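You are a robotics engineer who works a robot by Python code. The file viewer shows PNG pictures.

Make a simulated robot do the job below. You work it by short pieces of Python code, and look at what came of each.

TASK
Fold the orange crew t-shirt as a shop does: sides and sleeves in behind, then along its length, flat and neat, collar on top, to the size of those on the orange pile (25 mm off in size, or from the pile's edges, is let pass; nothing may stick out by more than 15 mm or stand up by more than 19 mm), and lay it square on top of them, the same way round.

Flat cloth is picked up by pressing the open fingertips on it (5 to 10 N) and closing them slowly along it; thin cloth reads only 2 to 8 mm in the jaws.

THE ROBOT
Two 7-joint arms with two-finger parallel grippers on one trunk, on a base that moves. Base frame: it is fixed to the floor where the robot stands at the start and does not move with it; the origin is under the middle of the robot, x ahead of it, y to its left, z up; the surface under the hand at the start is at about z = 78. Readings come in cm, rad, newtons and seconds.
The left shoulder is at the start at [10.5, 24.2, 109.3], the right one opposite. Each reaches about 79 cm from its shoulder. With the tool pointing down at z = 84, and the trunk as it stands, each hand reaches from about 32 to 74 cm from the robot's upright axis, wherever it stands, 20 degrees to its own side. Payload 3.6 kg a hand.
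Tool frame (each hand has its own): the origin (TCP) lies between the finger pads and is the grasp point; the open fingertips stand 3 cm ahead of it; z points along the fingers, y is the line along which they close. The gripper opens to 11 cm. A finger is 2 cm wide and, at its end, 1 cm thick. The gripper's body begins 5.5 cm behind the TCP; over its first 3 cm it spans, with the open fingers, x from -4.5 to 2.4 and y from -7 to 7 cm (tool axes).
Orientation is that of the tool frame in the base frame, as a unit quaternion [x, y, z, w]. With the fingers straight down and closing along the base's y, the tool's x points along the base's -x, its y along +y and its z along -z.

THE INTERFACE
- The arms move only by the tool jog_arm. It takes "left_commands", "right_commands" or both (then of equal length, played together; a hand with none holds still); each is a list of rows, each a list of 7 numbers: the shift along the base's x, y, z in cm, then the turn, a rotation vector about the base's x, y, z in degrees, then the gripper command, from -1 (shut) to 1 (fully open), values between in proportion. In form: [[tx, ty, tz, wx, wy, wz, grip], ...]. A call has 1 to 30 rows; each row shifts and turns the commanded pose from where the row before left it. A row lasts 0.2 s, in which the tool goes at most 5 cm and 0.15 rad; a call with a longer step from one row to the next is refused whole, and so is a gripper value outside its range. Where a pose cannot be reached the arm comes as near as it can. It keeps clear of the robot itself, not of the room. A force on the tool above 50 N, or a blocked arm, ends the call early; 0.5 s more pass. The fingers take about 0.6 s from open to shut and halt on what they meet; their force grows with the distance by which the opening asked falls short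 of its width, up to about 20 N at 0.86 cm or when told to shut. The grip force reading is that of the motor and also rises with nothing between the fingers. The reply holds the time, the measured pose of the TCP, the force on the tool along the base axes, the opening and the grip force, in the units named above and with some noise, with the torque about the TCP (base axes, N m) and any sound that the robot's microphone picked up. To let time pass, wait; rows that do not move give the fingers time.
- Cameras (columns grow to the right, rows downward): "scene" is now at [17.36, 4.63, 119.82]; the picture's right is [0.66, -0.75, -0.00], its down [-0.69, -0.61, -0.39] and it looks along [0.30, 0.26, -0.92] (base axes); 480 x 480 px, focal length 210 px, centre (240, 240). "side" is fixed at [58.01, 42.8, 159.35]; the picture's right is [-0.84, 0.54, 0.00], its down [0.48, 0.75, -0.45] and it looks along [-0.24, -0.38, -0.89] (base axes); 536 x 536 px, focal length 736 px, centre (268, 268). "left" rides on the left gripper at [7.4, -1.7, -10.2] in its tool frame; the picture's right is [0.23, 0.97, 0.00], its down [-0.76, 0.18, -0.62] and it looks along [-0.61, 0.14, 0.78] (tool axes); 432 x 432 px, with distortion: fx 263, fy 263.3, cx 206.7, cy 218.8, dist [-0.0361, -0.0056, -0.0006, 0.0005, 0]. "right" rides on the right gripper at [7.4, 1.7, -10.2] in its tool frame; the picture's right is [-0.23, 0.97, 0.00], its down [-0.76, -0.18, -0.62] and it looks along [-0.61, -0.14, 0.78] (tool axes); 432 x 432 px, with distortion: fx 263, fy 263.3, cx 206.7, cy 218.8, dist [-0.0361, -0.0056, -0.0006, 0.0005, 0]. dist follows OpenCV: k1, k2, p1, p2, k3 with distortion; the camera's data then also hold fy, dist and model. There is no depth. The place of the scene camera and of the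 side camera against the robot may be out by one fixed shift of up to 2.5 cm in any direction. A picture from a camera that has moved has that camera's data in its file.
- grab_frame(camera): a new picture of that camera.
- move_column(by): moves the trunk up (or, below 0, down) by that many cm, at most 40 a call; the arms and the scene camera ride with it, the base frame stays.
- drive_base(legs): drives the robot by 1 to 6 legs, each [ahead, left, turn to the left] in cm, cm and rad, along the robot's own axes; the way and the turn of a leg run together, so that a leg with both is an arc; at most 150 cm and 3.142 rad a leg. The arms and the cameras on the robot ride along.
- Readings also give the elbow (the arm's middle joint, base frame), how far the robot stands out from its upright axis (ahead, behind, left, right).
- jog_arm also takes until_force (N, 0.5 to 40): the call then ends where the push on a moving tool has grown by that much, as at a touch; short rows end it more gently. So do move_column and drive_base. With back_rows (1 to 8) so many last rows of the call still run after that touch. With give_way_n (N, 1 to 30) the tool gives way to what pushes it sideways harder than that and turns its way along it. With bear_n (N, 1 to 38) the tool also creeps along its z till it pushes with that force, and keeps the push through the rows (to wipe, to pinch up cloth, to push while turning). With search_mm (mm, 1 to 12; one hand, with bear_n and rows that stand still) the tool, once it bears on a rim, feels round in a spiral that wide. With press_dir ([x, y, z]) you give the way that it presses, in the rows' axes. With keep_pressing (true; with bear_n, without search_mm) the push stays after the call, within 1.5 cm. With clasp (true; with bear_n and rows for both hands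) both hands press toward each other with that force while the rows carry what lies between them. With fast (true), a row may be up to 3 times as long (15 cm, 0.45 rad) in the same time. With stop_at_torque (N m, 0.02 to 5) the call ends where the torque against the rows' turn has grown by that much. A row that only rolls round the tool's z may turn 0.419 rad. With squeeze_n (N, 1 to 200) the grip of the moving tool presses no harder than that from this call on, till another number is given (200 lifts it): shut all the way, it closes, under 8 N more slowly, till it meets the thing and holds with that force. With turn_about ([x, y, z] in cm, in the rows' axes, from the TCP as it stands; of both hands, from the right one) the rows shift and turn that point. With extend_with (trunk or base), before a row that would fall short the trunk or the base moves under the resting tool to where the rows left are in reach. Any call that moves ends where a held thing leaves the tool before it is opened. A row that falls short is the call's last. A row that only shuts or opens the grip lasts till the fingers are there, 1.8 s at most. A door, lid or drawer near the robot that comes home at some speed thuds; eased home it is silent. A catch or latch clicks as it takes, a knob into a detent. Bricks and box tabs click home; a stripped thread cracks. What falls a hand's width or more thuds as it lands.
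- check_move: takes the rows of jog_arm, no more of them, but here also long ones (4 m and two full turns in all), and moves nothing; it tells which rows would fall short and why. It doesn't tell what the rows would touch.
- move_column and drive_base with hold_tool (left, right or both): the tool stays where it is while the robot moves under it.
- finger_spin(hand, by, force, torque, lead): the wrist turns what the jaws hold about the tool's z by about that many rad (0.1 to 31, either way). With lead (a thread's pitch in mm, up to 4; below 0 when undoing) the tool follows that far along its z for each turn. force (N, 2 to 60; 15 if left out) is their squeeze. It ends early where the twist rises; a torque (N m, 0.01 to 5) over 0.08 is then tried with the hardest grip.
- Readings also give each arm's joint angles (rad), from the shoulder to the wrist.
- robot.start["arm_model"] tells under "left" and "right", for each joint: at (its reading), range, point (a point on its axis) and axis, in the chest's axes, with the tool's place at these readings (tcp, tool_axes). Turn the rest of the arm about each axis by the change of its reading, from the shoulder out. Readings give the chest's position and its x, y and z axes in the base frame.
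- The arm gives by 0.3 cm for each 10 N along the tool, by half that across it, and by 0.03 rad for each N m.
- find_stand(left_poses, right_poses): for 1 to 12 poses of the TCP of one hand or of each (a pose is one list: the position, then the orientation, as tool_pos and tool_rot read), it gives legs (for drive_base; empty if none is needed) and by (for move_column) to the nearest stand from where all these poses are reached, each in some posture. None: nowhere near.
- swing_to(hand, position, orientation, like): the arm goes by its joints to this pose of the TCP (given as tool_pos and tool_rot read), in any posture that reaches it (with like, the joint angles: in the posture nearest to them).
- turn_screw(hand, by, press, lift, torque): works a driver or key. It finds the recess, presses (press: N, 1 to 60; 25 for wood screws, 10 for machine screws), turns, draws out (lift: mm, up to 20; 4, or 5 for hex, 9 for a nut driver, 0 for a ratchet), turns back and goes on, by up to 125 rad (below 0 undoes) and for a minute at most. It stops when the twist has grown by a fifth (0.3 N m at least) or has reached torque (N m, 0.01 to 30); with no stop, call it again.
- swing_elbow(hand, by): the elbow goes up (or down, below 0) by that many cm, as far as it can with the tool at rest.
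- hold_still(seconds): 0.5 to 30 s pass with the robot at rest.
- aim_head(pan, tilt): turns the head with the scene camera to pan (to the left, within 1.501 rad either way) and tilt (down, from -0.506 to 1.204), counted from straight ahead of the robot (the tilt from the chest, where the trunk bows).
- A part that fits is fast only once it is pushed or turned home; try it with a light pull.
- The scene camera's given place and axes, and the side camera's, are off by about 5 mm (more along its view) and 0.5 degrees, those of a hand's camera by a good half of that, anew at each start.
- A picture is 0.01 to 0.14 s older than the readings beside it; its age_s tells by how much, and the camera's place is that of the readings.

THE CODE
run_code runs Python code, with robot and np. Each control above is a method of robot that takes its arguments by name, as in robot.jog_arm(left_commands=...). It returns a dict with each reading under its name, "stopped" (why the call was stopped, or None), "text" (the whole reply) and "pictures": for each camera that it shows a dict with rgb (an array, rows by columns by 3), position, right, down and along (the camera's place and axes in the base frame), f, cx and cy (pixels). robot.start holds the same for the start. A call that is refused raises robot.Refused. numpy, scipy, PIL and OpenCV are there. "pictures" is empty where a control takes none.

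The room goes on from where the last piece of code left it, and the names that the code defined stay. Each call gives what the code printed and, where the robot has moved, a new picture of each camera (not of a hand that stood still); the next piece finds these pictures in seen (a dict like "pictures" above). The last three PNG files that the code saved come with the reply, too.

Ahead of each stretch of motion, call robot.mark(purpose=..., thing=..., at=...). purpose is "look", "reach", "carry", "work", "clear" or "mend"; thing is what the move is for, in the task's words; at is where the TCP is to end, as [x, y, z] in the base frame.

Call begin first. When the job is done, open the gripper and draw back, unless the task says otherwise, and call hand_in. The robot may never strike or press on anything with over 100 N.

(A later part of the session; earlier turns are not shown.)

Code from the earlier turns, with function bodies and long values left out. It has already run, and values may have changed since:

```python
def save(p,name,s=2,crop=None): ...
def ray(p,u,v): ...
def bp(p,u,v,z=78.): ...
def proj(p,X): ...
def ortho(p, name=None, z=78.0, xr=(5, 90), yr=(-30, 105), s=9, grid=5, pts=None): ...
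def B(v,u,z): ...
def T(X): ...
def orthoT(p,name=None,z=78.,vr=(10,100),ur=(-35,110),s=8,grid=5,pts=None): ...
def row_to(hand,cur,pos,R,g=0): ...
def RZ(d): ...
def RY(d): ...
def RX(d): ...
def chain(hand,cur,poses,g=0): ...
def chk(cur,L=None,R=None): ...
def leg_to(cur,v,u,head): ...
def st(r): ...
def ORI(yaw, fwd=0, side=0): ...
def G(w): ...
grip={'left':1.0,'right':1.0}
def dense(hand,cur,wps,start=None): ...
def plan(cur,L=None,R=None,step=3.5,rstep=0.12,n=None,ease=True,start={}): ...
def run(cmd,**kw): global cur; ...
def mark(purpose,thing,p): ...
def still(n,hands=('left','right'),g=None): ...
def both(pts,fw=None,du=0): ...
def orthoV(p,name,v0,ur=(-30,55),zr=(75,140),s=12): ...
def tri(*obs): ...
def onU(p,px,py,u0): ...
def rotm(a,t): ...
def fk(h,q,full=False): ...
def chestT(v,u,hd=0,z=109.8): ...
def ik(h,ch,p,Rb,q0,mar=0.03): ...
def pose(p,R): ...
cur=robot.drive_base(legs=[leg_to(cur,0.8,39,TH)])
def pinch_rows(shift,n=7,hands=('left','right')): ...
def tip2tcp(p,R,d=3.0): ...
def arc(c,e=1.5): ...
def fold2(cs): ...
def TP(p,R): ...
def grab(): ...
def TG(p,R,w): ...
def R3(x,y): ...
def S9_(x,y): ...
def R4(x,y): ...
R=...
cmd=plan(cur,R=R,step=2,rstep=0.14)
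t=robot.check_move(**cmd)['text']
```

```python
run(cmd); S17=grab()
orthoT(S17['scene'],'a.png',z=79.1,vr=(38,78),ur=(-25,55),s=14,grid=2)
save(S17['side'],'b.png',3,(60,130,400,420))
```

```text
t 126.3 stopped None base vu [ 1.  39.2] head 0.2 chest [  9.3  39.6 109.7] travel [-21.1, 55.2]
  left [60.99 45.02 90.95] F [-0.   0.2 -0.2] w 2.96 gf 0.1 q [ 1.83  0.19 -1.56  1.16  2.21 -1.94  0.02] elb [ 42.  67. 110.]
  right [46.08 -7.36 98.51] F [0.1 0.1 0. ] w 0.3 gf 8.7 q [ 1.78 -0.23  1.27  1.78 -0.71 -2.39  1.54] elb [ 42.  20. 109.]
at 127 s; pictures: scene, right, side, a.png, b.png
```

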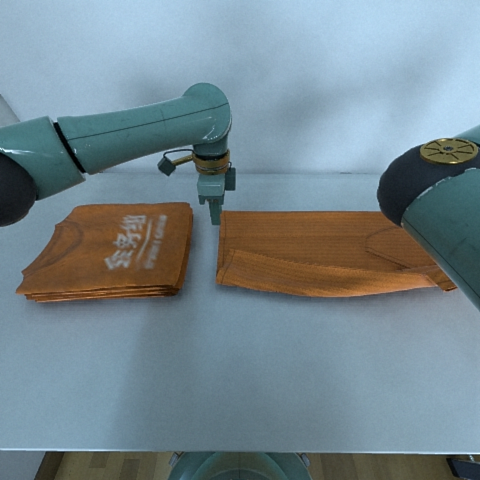

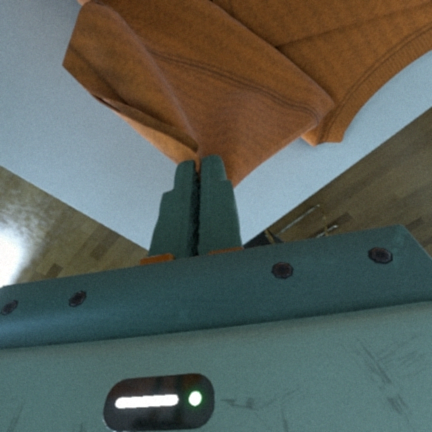

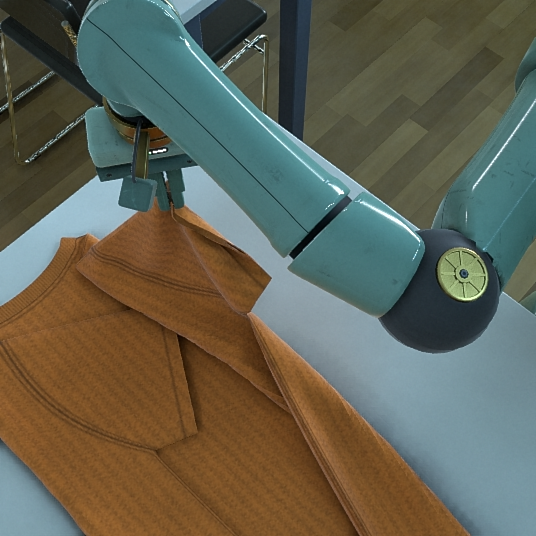

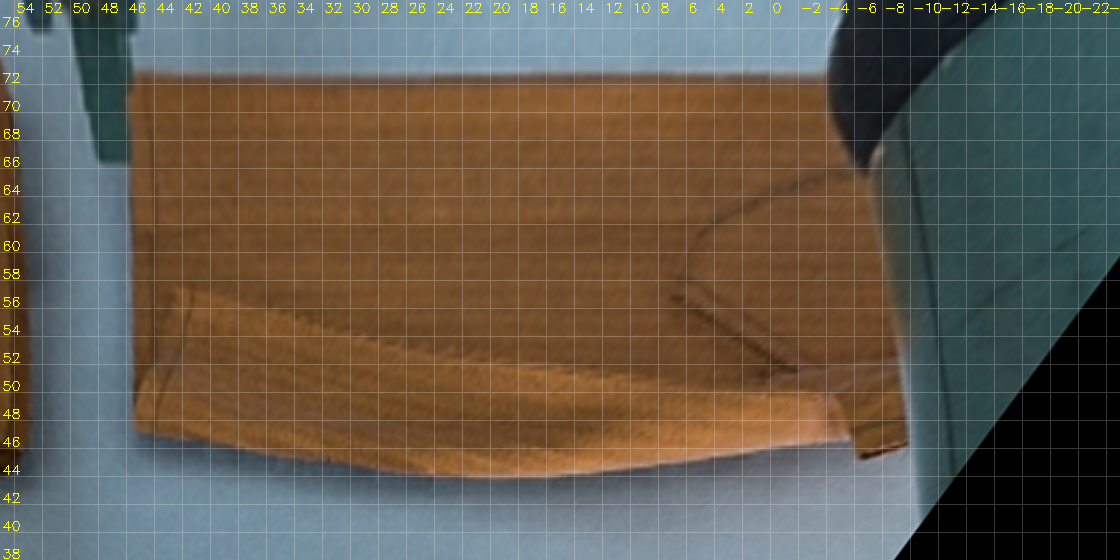

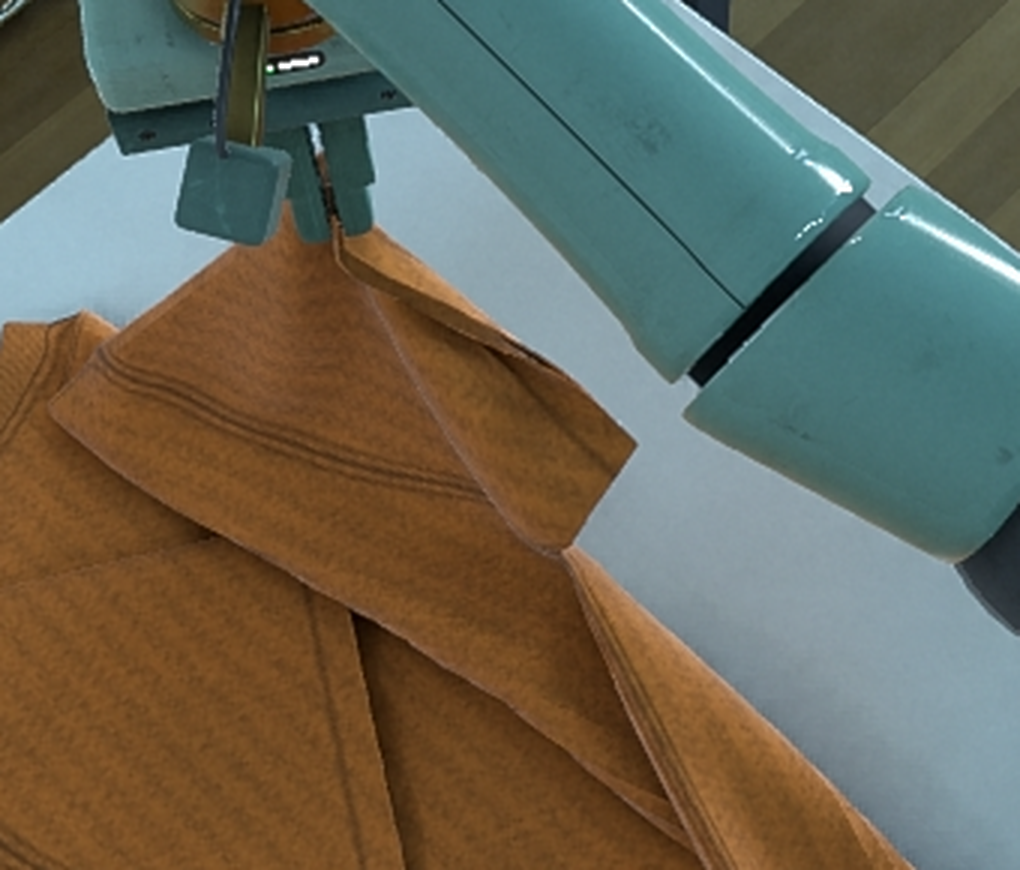

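```python
save(S17['left'],'a.png',4,(0,50,300,270)); save(S17['scene'],'b.png',8,(205,230,345,305))
orthoT(S17['left'],'c.png',z=79.5,vr=(44,76),ur=(26,52),s=30,grid=1)
```

```text
at 127 s; pictures: a.png, b.png, c.png
```

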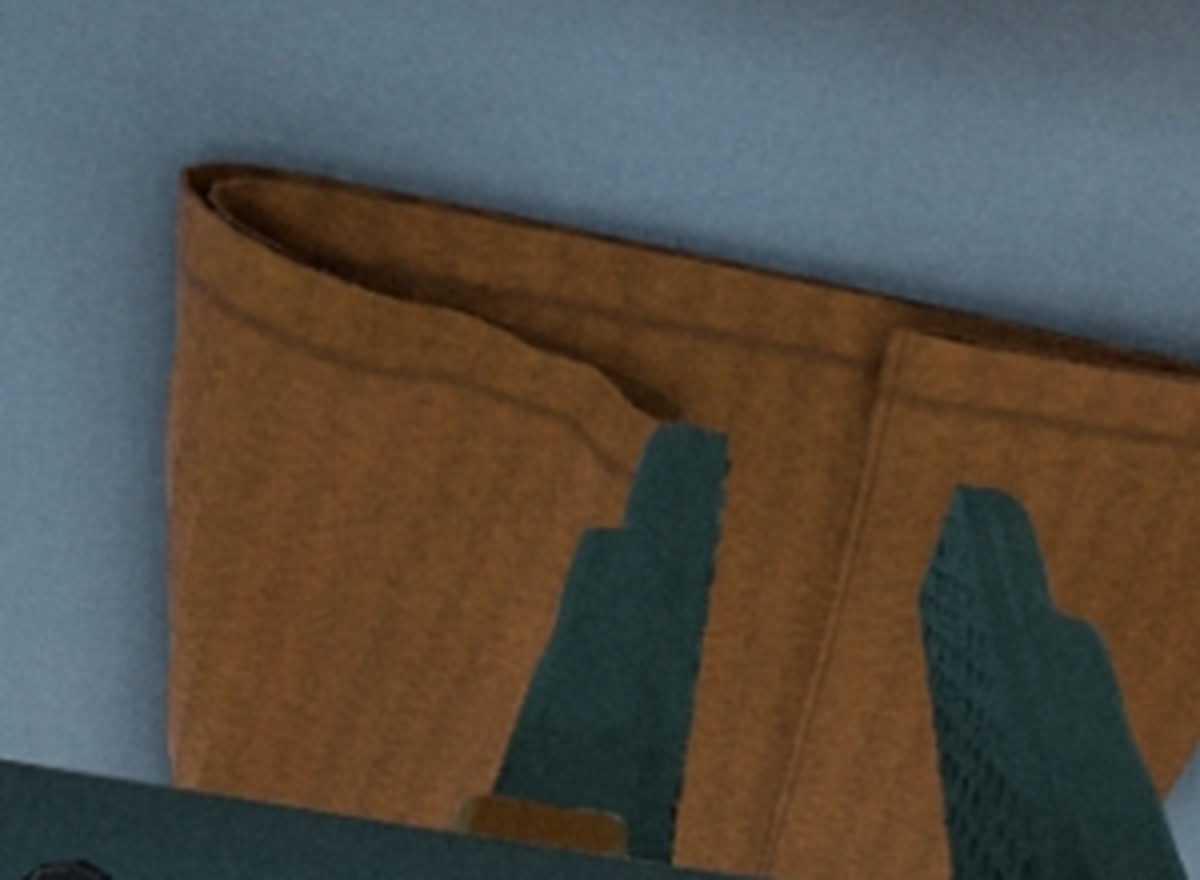

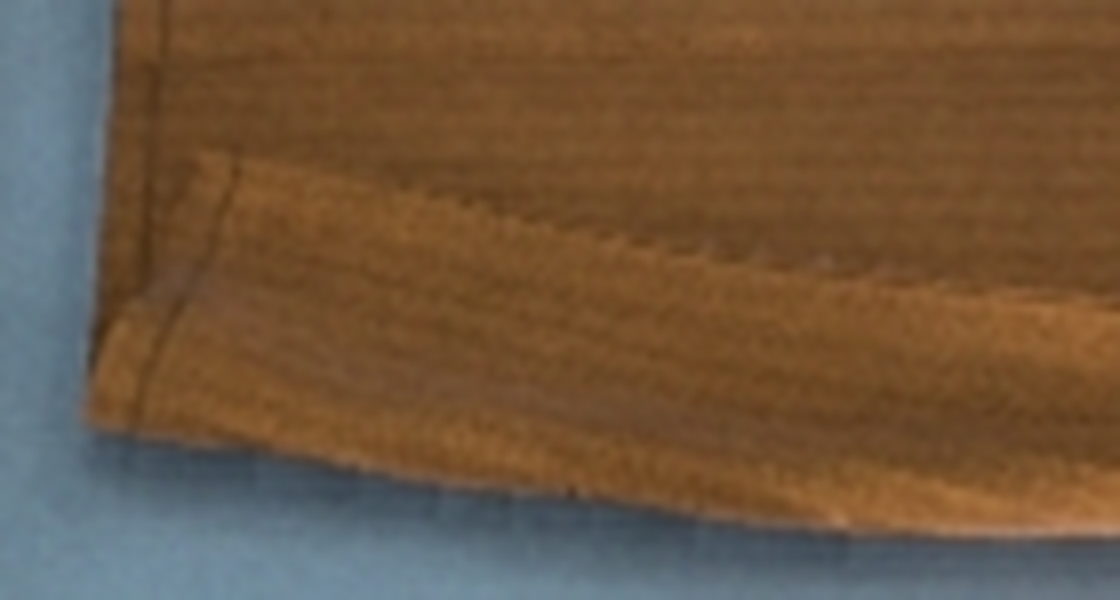

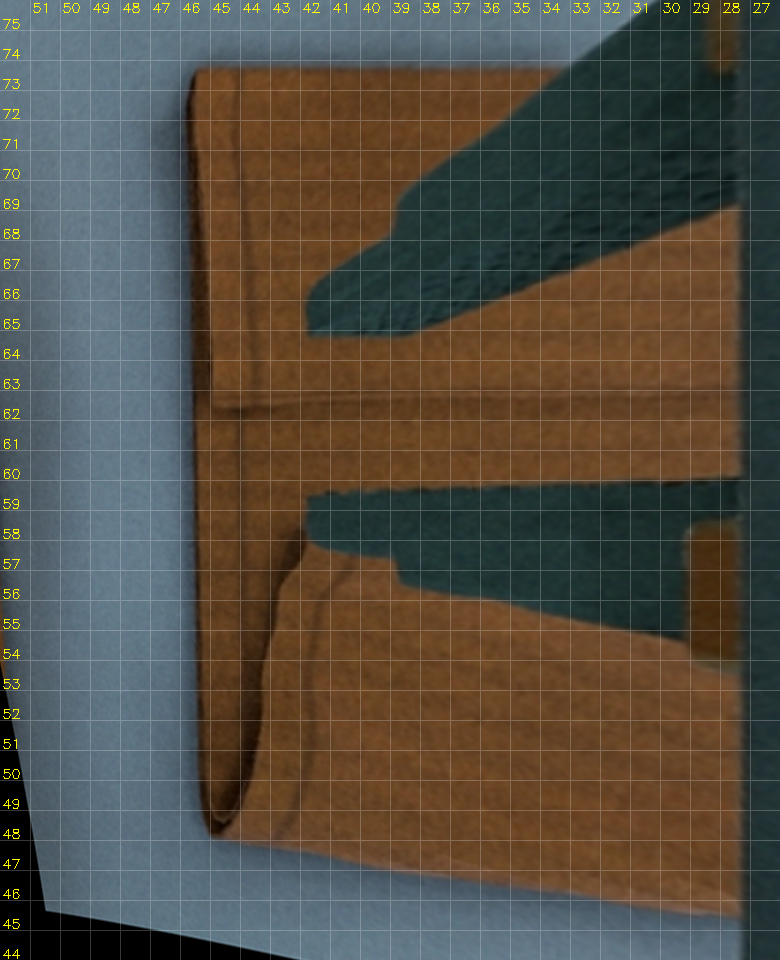

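```python
mark('mend','orange crew t-shirt, hem corner of the second flap',(56.8,40.8,81.8))
OS=ORI(-104,-2)
cmd=plan(cur,L=[([56.8,40.9,84.2],OS,G(4.5))],step=2.5); t=robot.check_move(**cmd)['text']; print(t)
if t.startswith('every'):
    run(cmd,squeeze_n=9); S18=grab()
    orthoT(S18['left'],'a.png',z=79.0,vr=(46,68),ur=(30,50),s=40,grid=1,pts=[T(cur['left_tool_pos'])])
```

```text
every row is in reach
t 129.1 stopped None base vu [ 1.  39.2] head 0.2 chest [  9.4  39.6 109.7] travel [-21.1, 55.2]
  left [56.81 40.87 84.19] F [ 0.1  0.6 -0.2] w 4.37 gf 0.1 q [ 1.68  0.14 -1.56  1.26  2.07 -1.85 -0.12] elb [ 42.  65. 105.]
  right [46.09 -7.35 98.46] F [0.1 0.4 0.2] w 0.3 gf 8.5 q [ 1.78 -0.23  1.27  1.78 -0.71 -2.39  1.54] elb [ 42.  20. 109.]
at 129 s; pictures: scene, left, side, a.png
```

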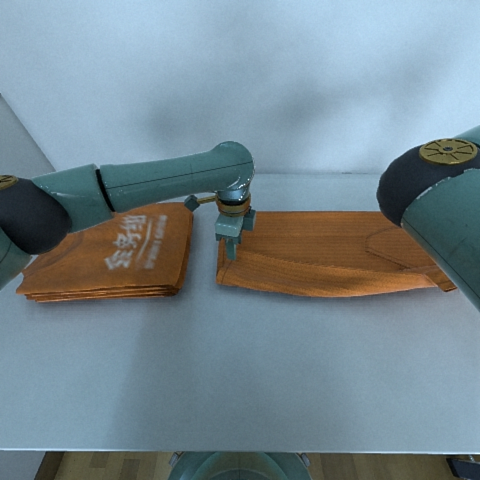

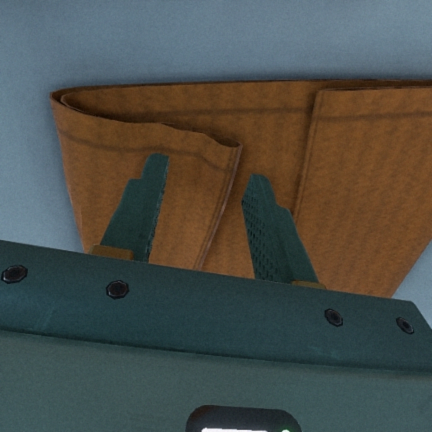

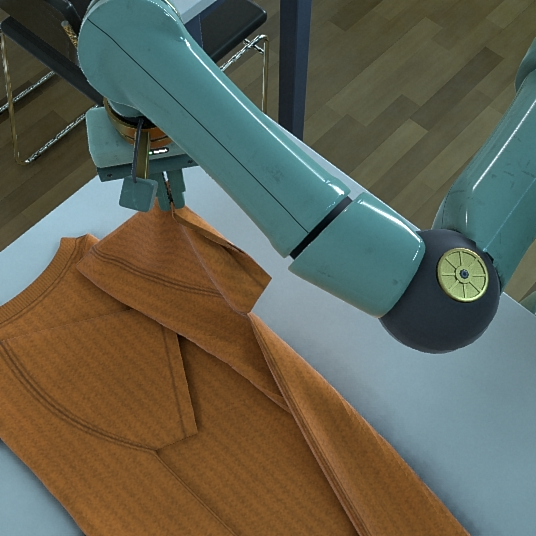

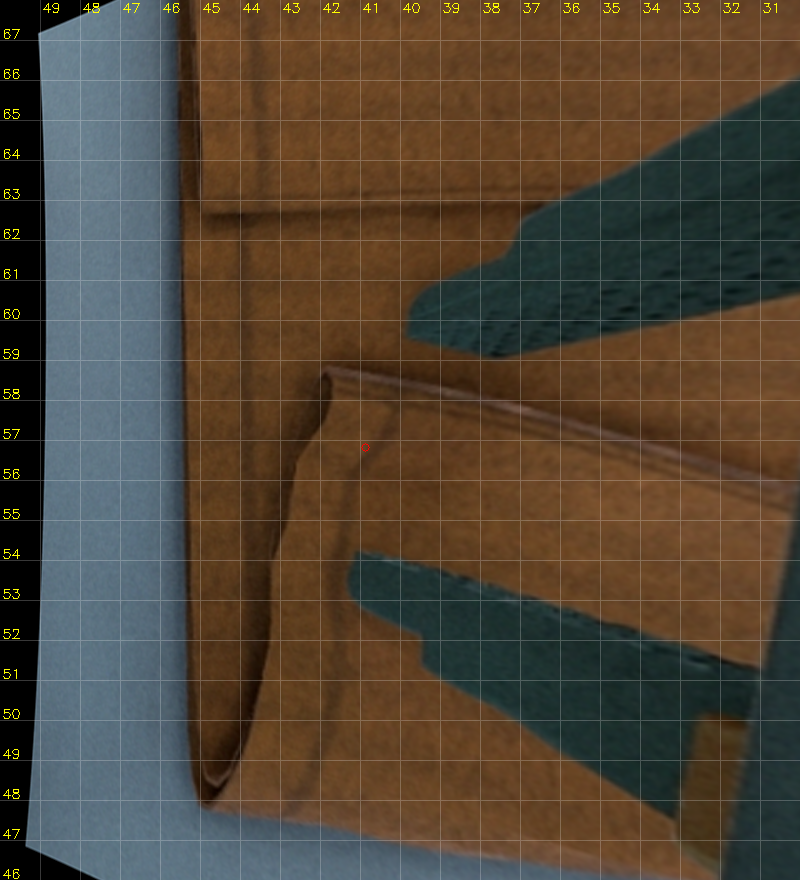

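```python
run(plan(cur,L=[([57.0,40.9,82.3],OS)],n=3,ease=False))
run(still(4,('left',)),bear_n=3); print(T(cur['left_ft_torque']))
p=robot.grab_frame(camera='left')['pictures']['left']; save(p,'a.png',4,(100,70,340,260))
```

```text
t 130.2 stopped None base vu [ 1.  39.2] head 0.2 chest [  9.4  39.6 109.7] travel [-21.1, 55.2]
  left [57.01 40.97 82.26] F [-0.  -0.1 -0.1] w 4.37 gf 0.1 q [ 1.64  0.14 -1.57  1.23  2.02 -1.82 -0.15] elb [ 42.  65. 104.]
  right [46.1  -7.34 98.44] F [0.3 0.4 0.1] w 0.3 gf 8.9 q [ 1.78 -0.23  1.27  1.78 -0.71 -2.39  1.54] elb [ 42.  20. 109.]
t 131.2 stopped None base vu [ 1.  39.2] head 0.2 chest [  9.4  39.6 109.7] travel [-21.1, 55.2]
  left [56.96 40.94 81.85] F [0.3 0.2 0.4] w 4.37 gf 0.0 q [ 1.63  0.14 -1.57  1.23  2.01 -1.82 -0.15] elb [ 42.  65. 104.]
  right [46.1  -7.34 98.43] F [ 0.   0.4 -0.1] w 0.3 gf 8.5 q [ 1.78 -0.23  1.27  1.78 -0.71 -2.39  1.54] elb [ 42.  20. 109.]
[-0.01448276  0.02429505  0.        ]
at 131 s; pictures: scene, left, side, a.png
```

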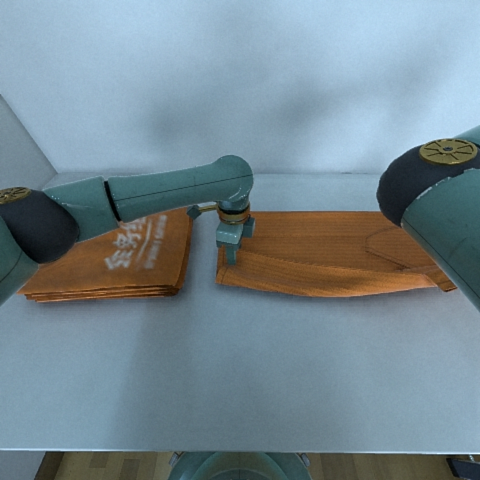

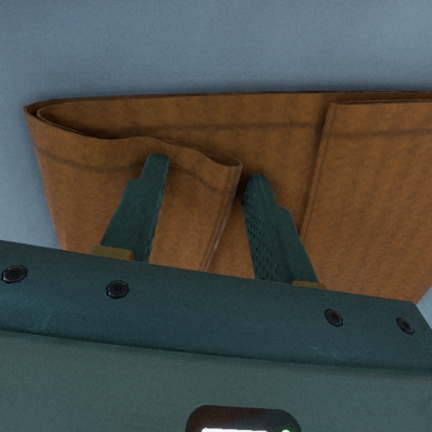

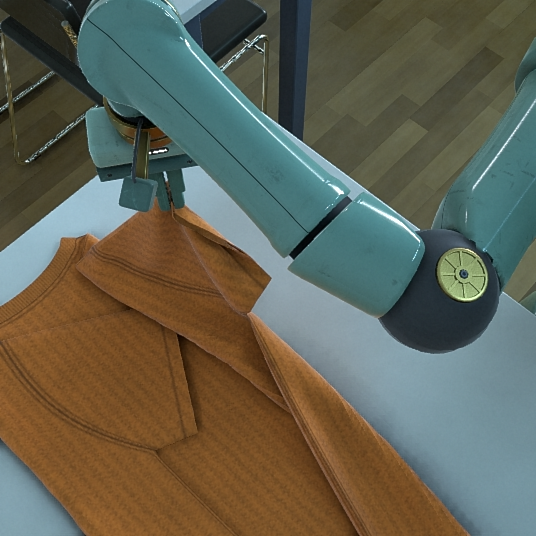

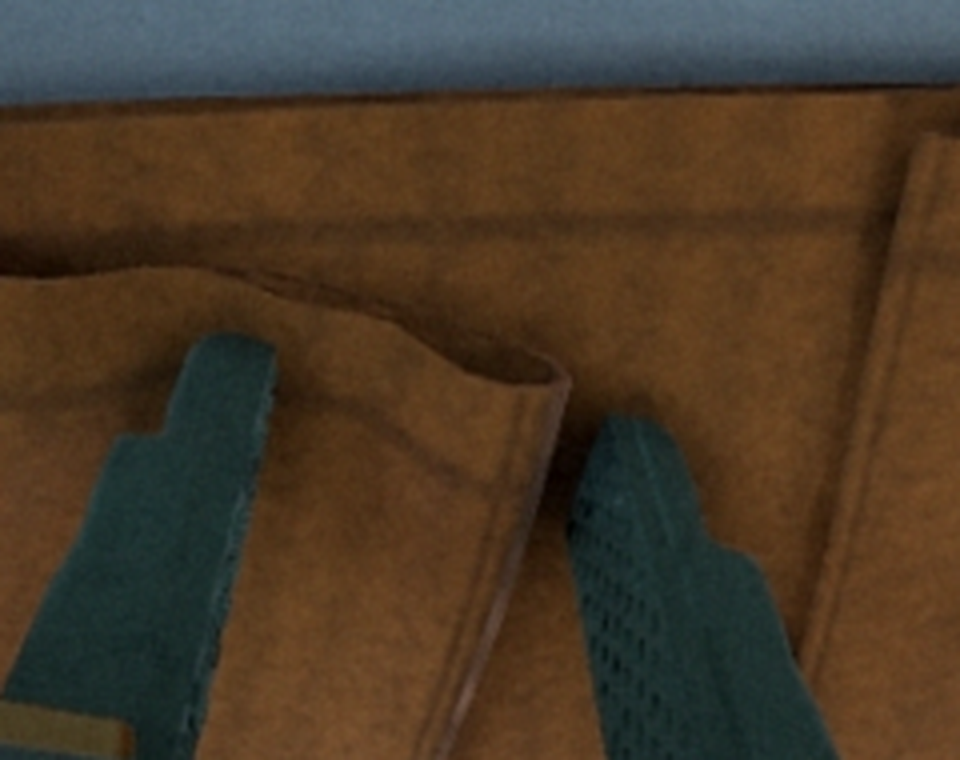

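```python
c=pinch_rows({'left':(-1.85,0.46,0)},n=5,hands=('left',))
c['left_commands']=still(3,('left',))['left_commands']+c['left_commands']
run(c,bear_n=3)
p=robot.grab_frame(camera='left')['pictures']['left']; save(p,'a.png',4,(60,70,360,260))
```

```text
t 134.9 stopped None base vu [ 1.  39.2] head 0.2 chest [  9.3  39.5 109.7] travel [-21.1, 55.2]
  left [55.1  41.38 81.73] F [ 0.7 -0.7  3.7] w 0.42 gf 8.5 q [ 1.64  0.18 -1.58  1.34  2.01 -1.81 -0.08] elb [ 42.  67. 104.]
  right [46.08 -7.36 98.44] F [0.  0.4 0.1] w 0.3 gf 8.3 q [ 1.78 -0.23  1.27  1.78 -0.71 -2.39  1.54] elb [ 42.  20. 109.]
at 135 s; pictures: scene, left, side, a.png
```

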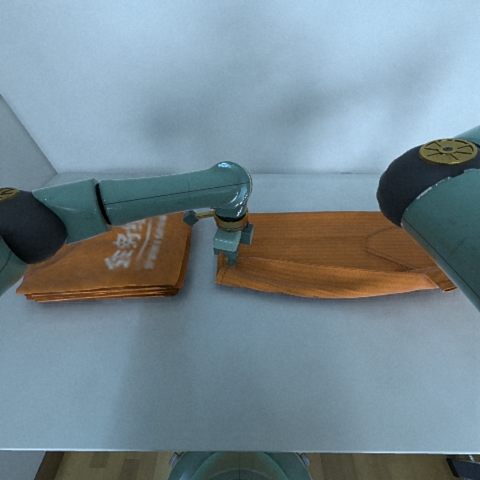

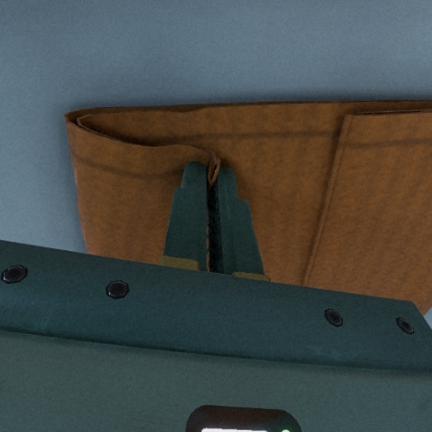

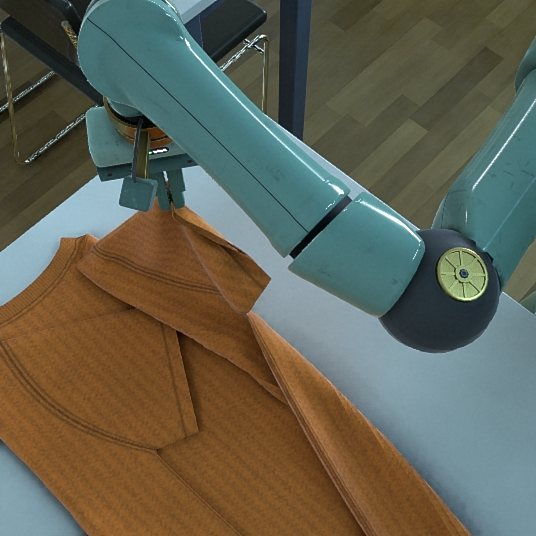

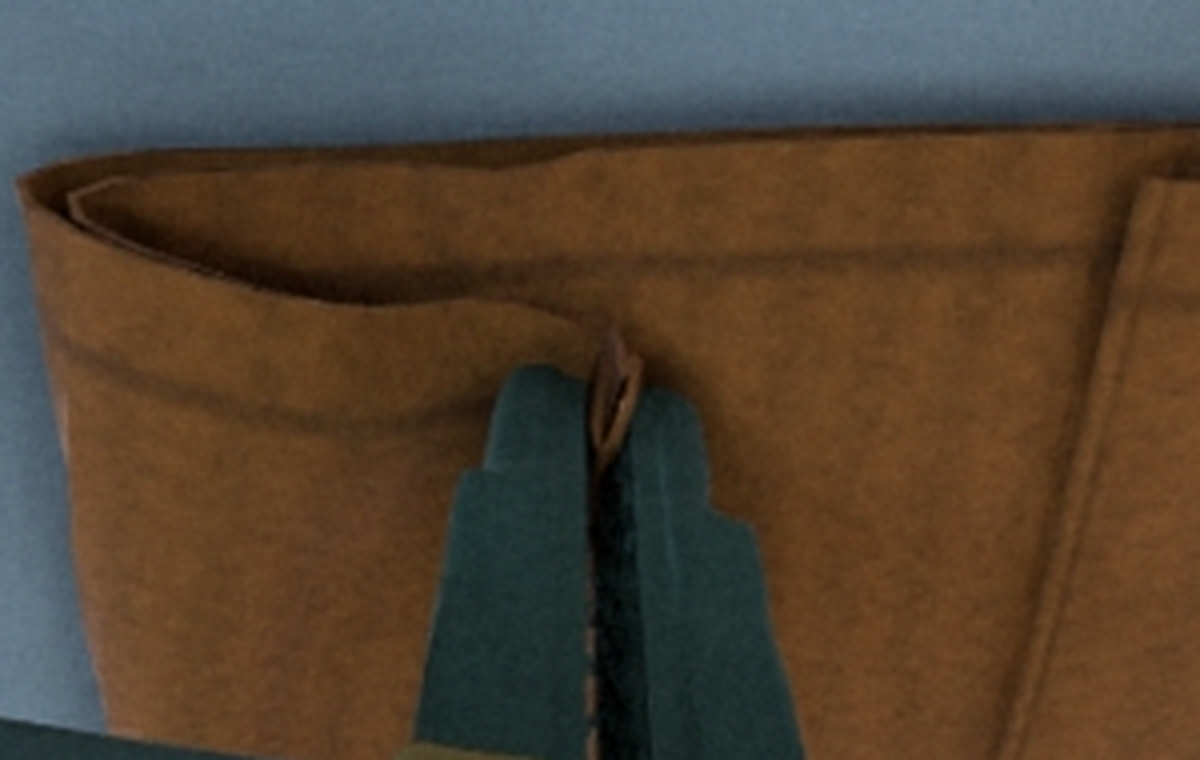

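```python
mark('mend','orange crew t-shirt, stand the second flap upright',(44.5,44.2,89))
L=[TG([53.5,42.2,82],ORI(-100,-2),0),TG([49.5,43.4,85.2],ORI(-95,0),0),TG([44.8,44.2,86.0],ORI(-90,4),0)]
R=[TG([45.5,-7.3,97.2],ORI(-125,0),0),TG([44.3,-7.3,98.8],ORI(-125,0),0),TG([42.8,-7.3,99.5],ORI(-125,0),0)]
cmd=plan(cur,L,R,step=1.6); t=robot.check_move(**cmd)['text']; print(t)
if t.startswith('every'):
    run(cmd); S19=grab()
    orthoT(S19['scene'],'a.png',z=79.1,vr=(38,78),ur=(-25,55),s=14,grid=2)
    save(S19['side'],'b.png',2,(0,100,536,536))
```

```text
every row is in reach
t 137.6 stopped None base vu [ 1.  39.2] head 0.2 chest [  9.4  39.6 109.6] travel [-21.1, 55.2]
  left [44.57 44.19 88.86] F [ 0.2 -0.5 -0.3] w 0.42 gf 9.1 q [ 1.87  0.39 -1.67  2.    2.06 -1.78  0.59] elb [ 41.  73. 111.]
  right [ 42.83  -7.28 102.52] F [ 0.4  0.1 -0.2] w 0.3 gf 9.0 q [ 1.85 -0.23  1.21  1.86 -0.77 -2.46  1.48] elb [ 42.  20. 112.]
at 138 s; pictures: scene, right, left, side, a.png, b.png
```

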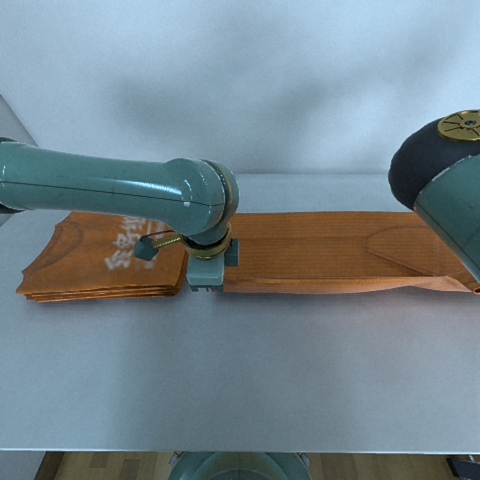

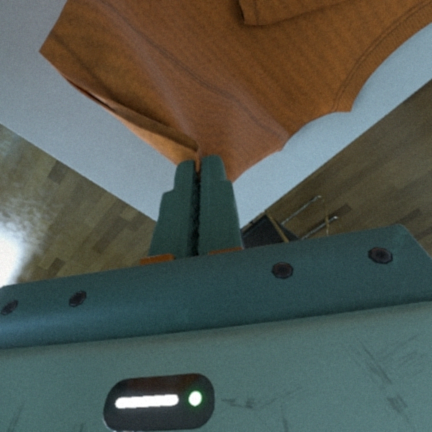

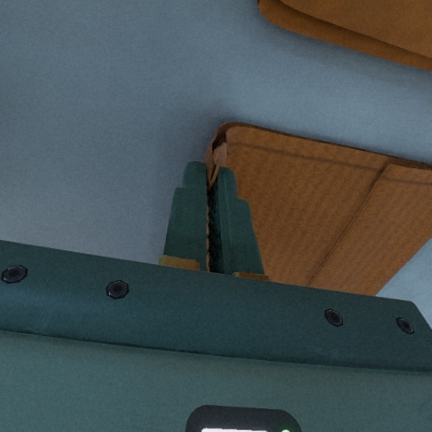

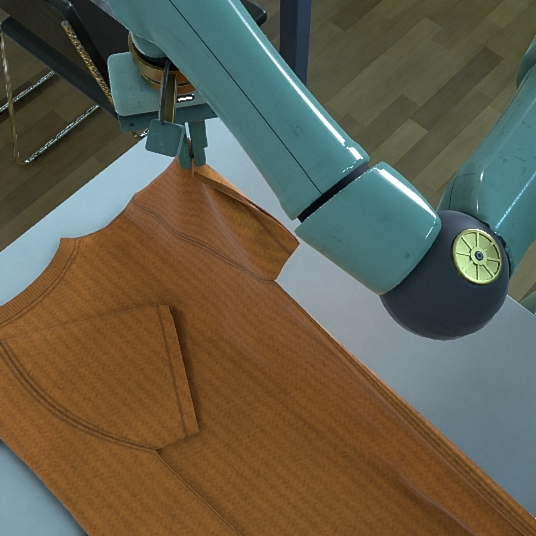

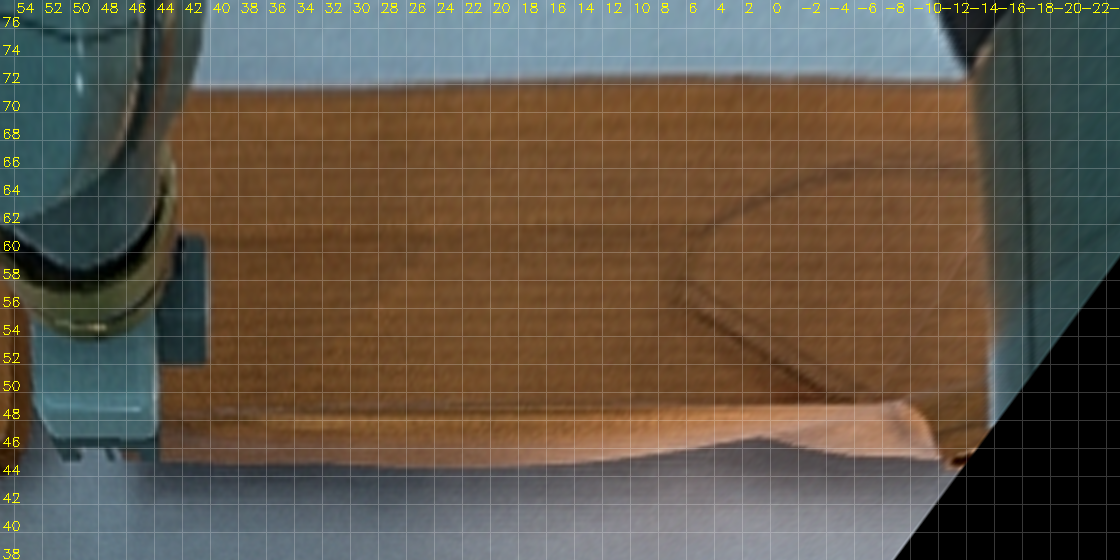

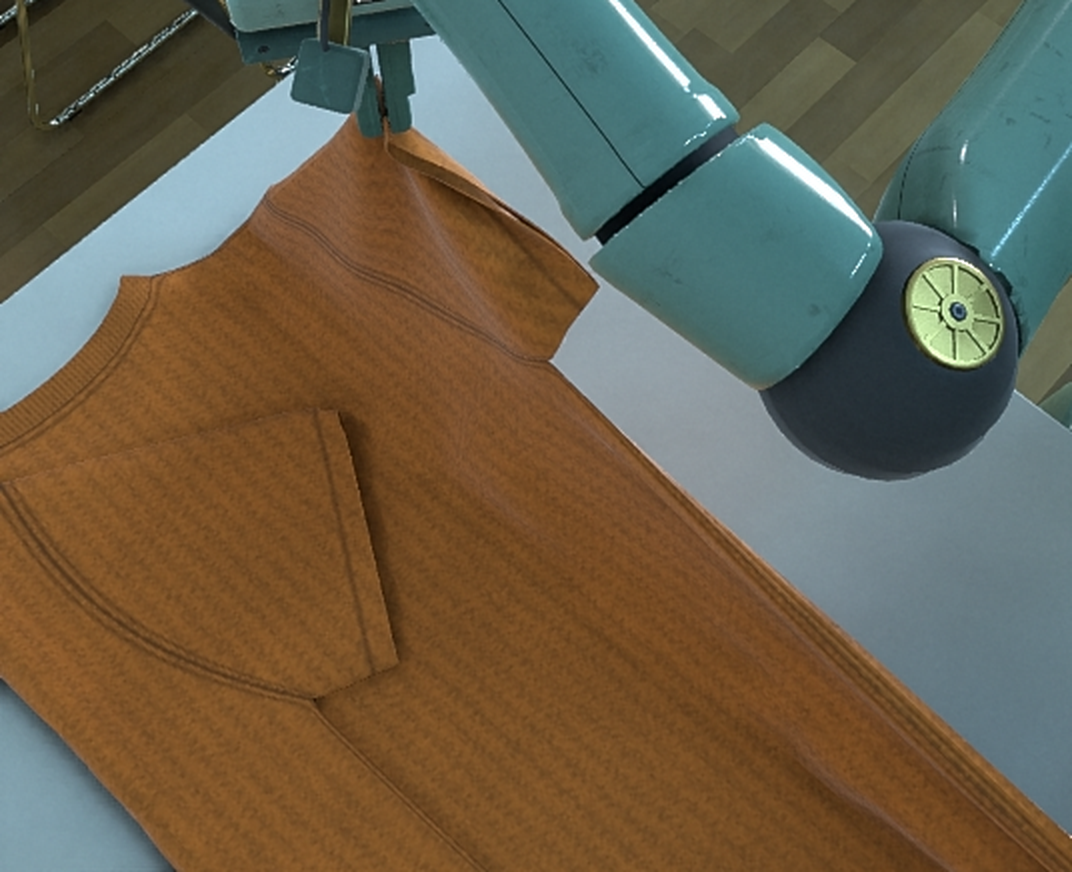

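```python
mark('work','orange crew t-shirt, fold the second side and sleeve in',(64.3,-7.2,86))
L=[TG([45.3,44.2,85.0],ORI(-90,0),0),TG([47.4,44.25,84.4],ORI(-90,-7),0),TG([49.3,44.3,83.2],ORI(-90,-14),0),TG([50.8,44.3,81.8],ORI(-90,-21),0),TG([51.7,44.3,80.7],ORI(-90,-26),0)]
R=[TG([44.5,-7.3,96.8],ORI(-125,0),0),TG([50,-7.3,95.6],ORI(-128,-2),0),TG([56,-7.3,92.2],ORI(-132,-4),0),TG([61,-7.2,87.3],ORI(-136,-4),0),TG([64.2,-7.1,82.8],ORI(-140,-3),0)]
cmd=plan(cur,L,R,step=1.8); t=robot.check_move(**cmd)['text']; print(t)
if t.startswith('every'):
    run(cmd); S20=grab()
    orthoT(S20['scene'],'a.png',z=79.1,vr=(38,78),ur=(-25,55),s=14,grid=2)
    orthoT(S20['side'],'b.png',z=79.1,vr=(38,78),ur=(-25,55),s=14,grid=2)
```

```text
every row is in reach
t 142.3 stopped None base vu [ 1.  39.2] head 0.2 chest [  9.3  39.6 109.7] travel [-21.1, 55.2]
  left [53.01 44.26 83.42] F [-0.  -0.5 -0.3] w 0.42 gf 8.9 q [ 1.7   0.14 -1.67  1.08  2.59 -2.07  0.06] elb [ 42.  65. 105.]
  right [64.3  -7.07 85.75] F [0.3 0.3 0.2] w 0.3 gf 8.8 q [ 1.68  0.08  1.44  0.67 -0.78 -1.95  2.34] elb [ 42.  10. 106.]
at 142 s; pictures: scene, right, left, side, a.png, b.png
```

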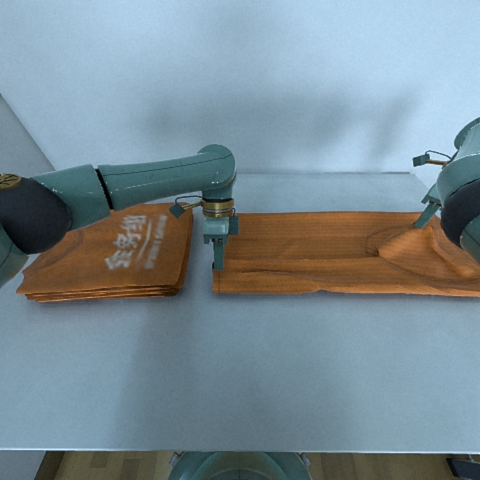

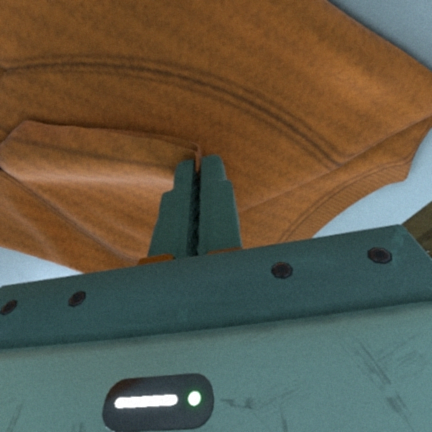

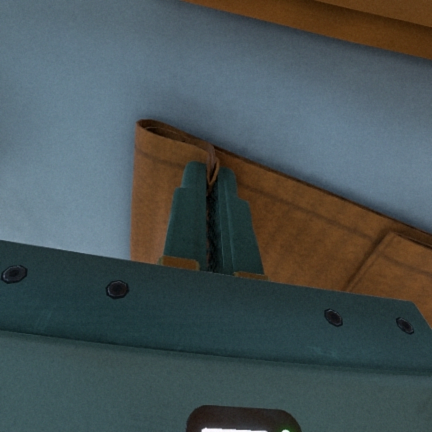

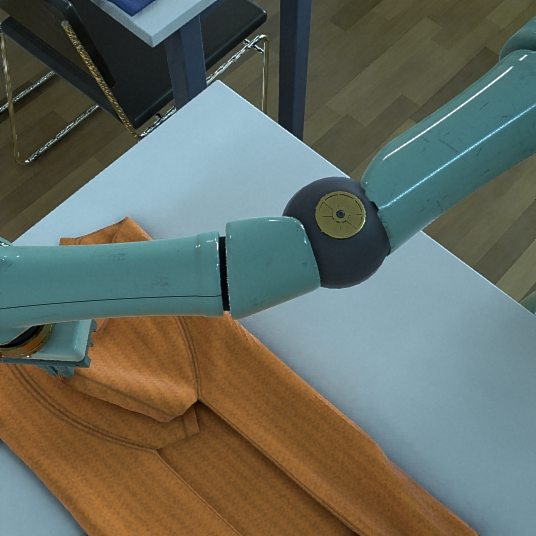

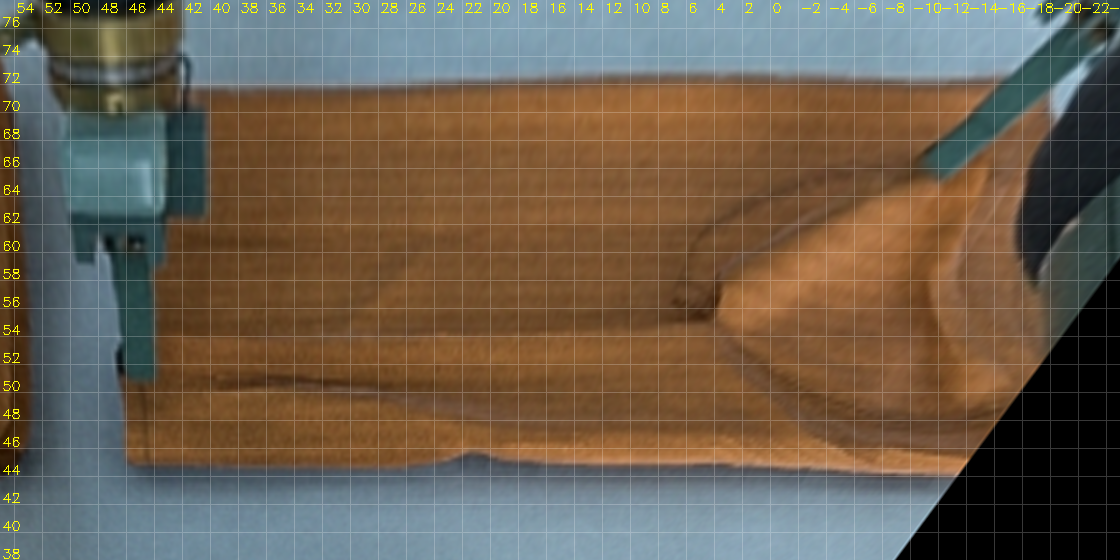

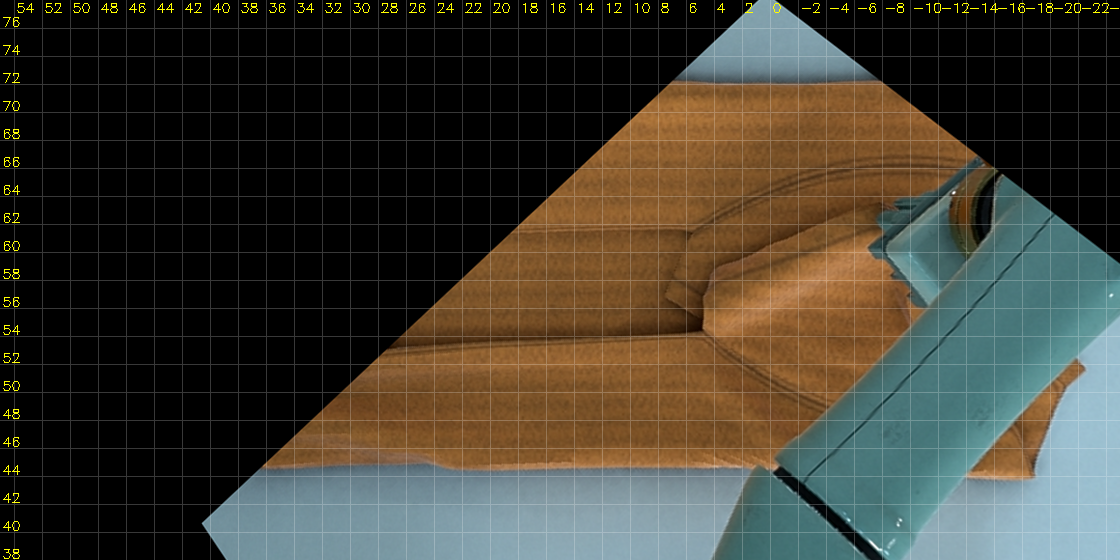

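```python
L=[TG([52.0,44.3,80.3],ORI(-90,-27),0)]
R=[TG([66.0,-6.7,81.0],ORI(-143,0),0)]
c0=plan(cur,L,R,n=3,ease=False)
L1=[TG([52.3,44.3,80.6],ORI(-90,-26),2.0)]; R1=[TG([66.1,-6.6,81.1],ORI(-143,0),2.6)]
c1=plan(cur,L1,R1,n=3,ease=False,start={'left':L[0],'right':R[0]})
for k in c1:
    for r_ in c1[k]: r_[6]=c1[k][-1][6]
L2=[TG([54.3,44.3,81.2],ORI(-90,-18),2.6),TG([57,44.6,83.5],ORI(-90,-8),3),TG([59,45,89],ORI(-90,0),3.5)]
R2=[TG([66.8,-6.2,82.2],ORI(-143,3),3),TG([66.5,-6,85],ORI(-140,4),3.2),TG([63,-5,90],ORI(-130,4),3.5)]
g0=dict(grip); grip['left']=L1[0][2]; grip['right']=R1[0][2]
c2=plan(cur,L2,R2,step=2,start={'left':L1[0],'right':R1[0]}); grip.update(g0)
cmd={k:c0[k]+c1[k]+c2[k] for k in c1}
t=robot.check_move(**cmd)['text']; print(t)
if t.startswith('every'):
    run(c0); mark('clear','orange crew t-shirt',(63,-5,93)); run({k:c1[k]+c2[k] for k in c1}); S21=grab()
    orthoT(S21['scene'],'a.png',z=79.1,vr=(38,78),ur=(-25,55),s=14,grid=2)
    orthoT(S21['side'],'b.png',z=79.1,vr=(38,78),ur=(-25,55),s=14,grid=2)
```

```text
every row is in reach
t 143.6 stopped None base vu [ 1.  39.2] head 0.2 chest [  9.3  39.6 109.7] travel [-21.1, 55.2]
  left [53.33 44.36 82.99] F [-0.5  0.2 -0.4] w 0.42 gf 8.8 q [ 1.68  0.12 -1.68  1.02  2.61 -2.1   0.04] elb [ 42.  65. 105.]
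  right [65.96 -6.6  84.1 ] F [0.  0.8 0.2] w 0.3 gf 8.8 q [ 1.66  0.1   1.42  0.6  -0.76 -1.85  2.39] elb [ 42.  10. 105.]
t 146.5 stopped None base vu [ 1.  39.2] head 0.2 chest [  9.4  39.6 109.7] travel [-21.1, 55.2]
  left [59.08 45.05 91.98] F [-0.3 -0.   0. ] w 3.5 gf 0.2 q [ 1.86  0.24 -1.6   1.29  2.24 -1.92  0.1 ] elb [ 42.  68. 111.]
  right [62.76 -5.03 93.  ] F [ 0.5 -0.   0. ] w 3.31 gf 0.1 q [ 1.77 -0.13  1.4   1.11 -0.71 -2.04  2.  ] elb [ 43.  17. 109.]
at 147 s; pictures: scene, right, left, side, a.png, b.png
```

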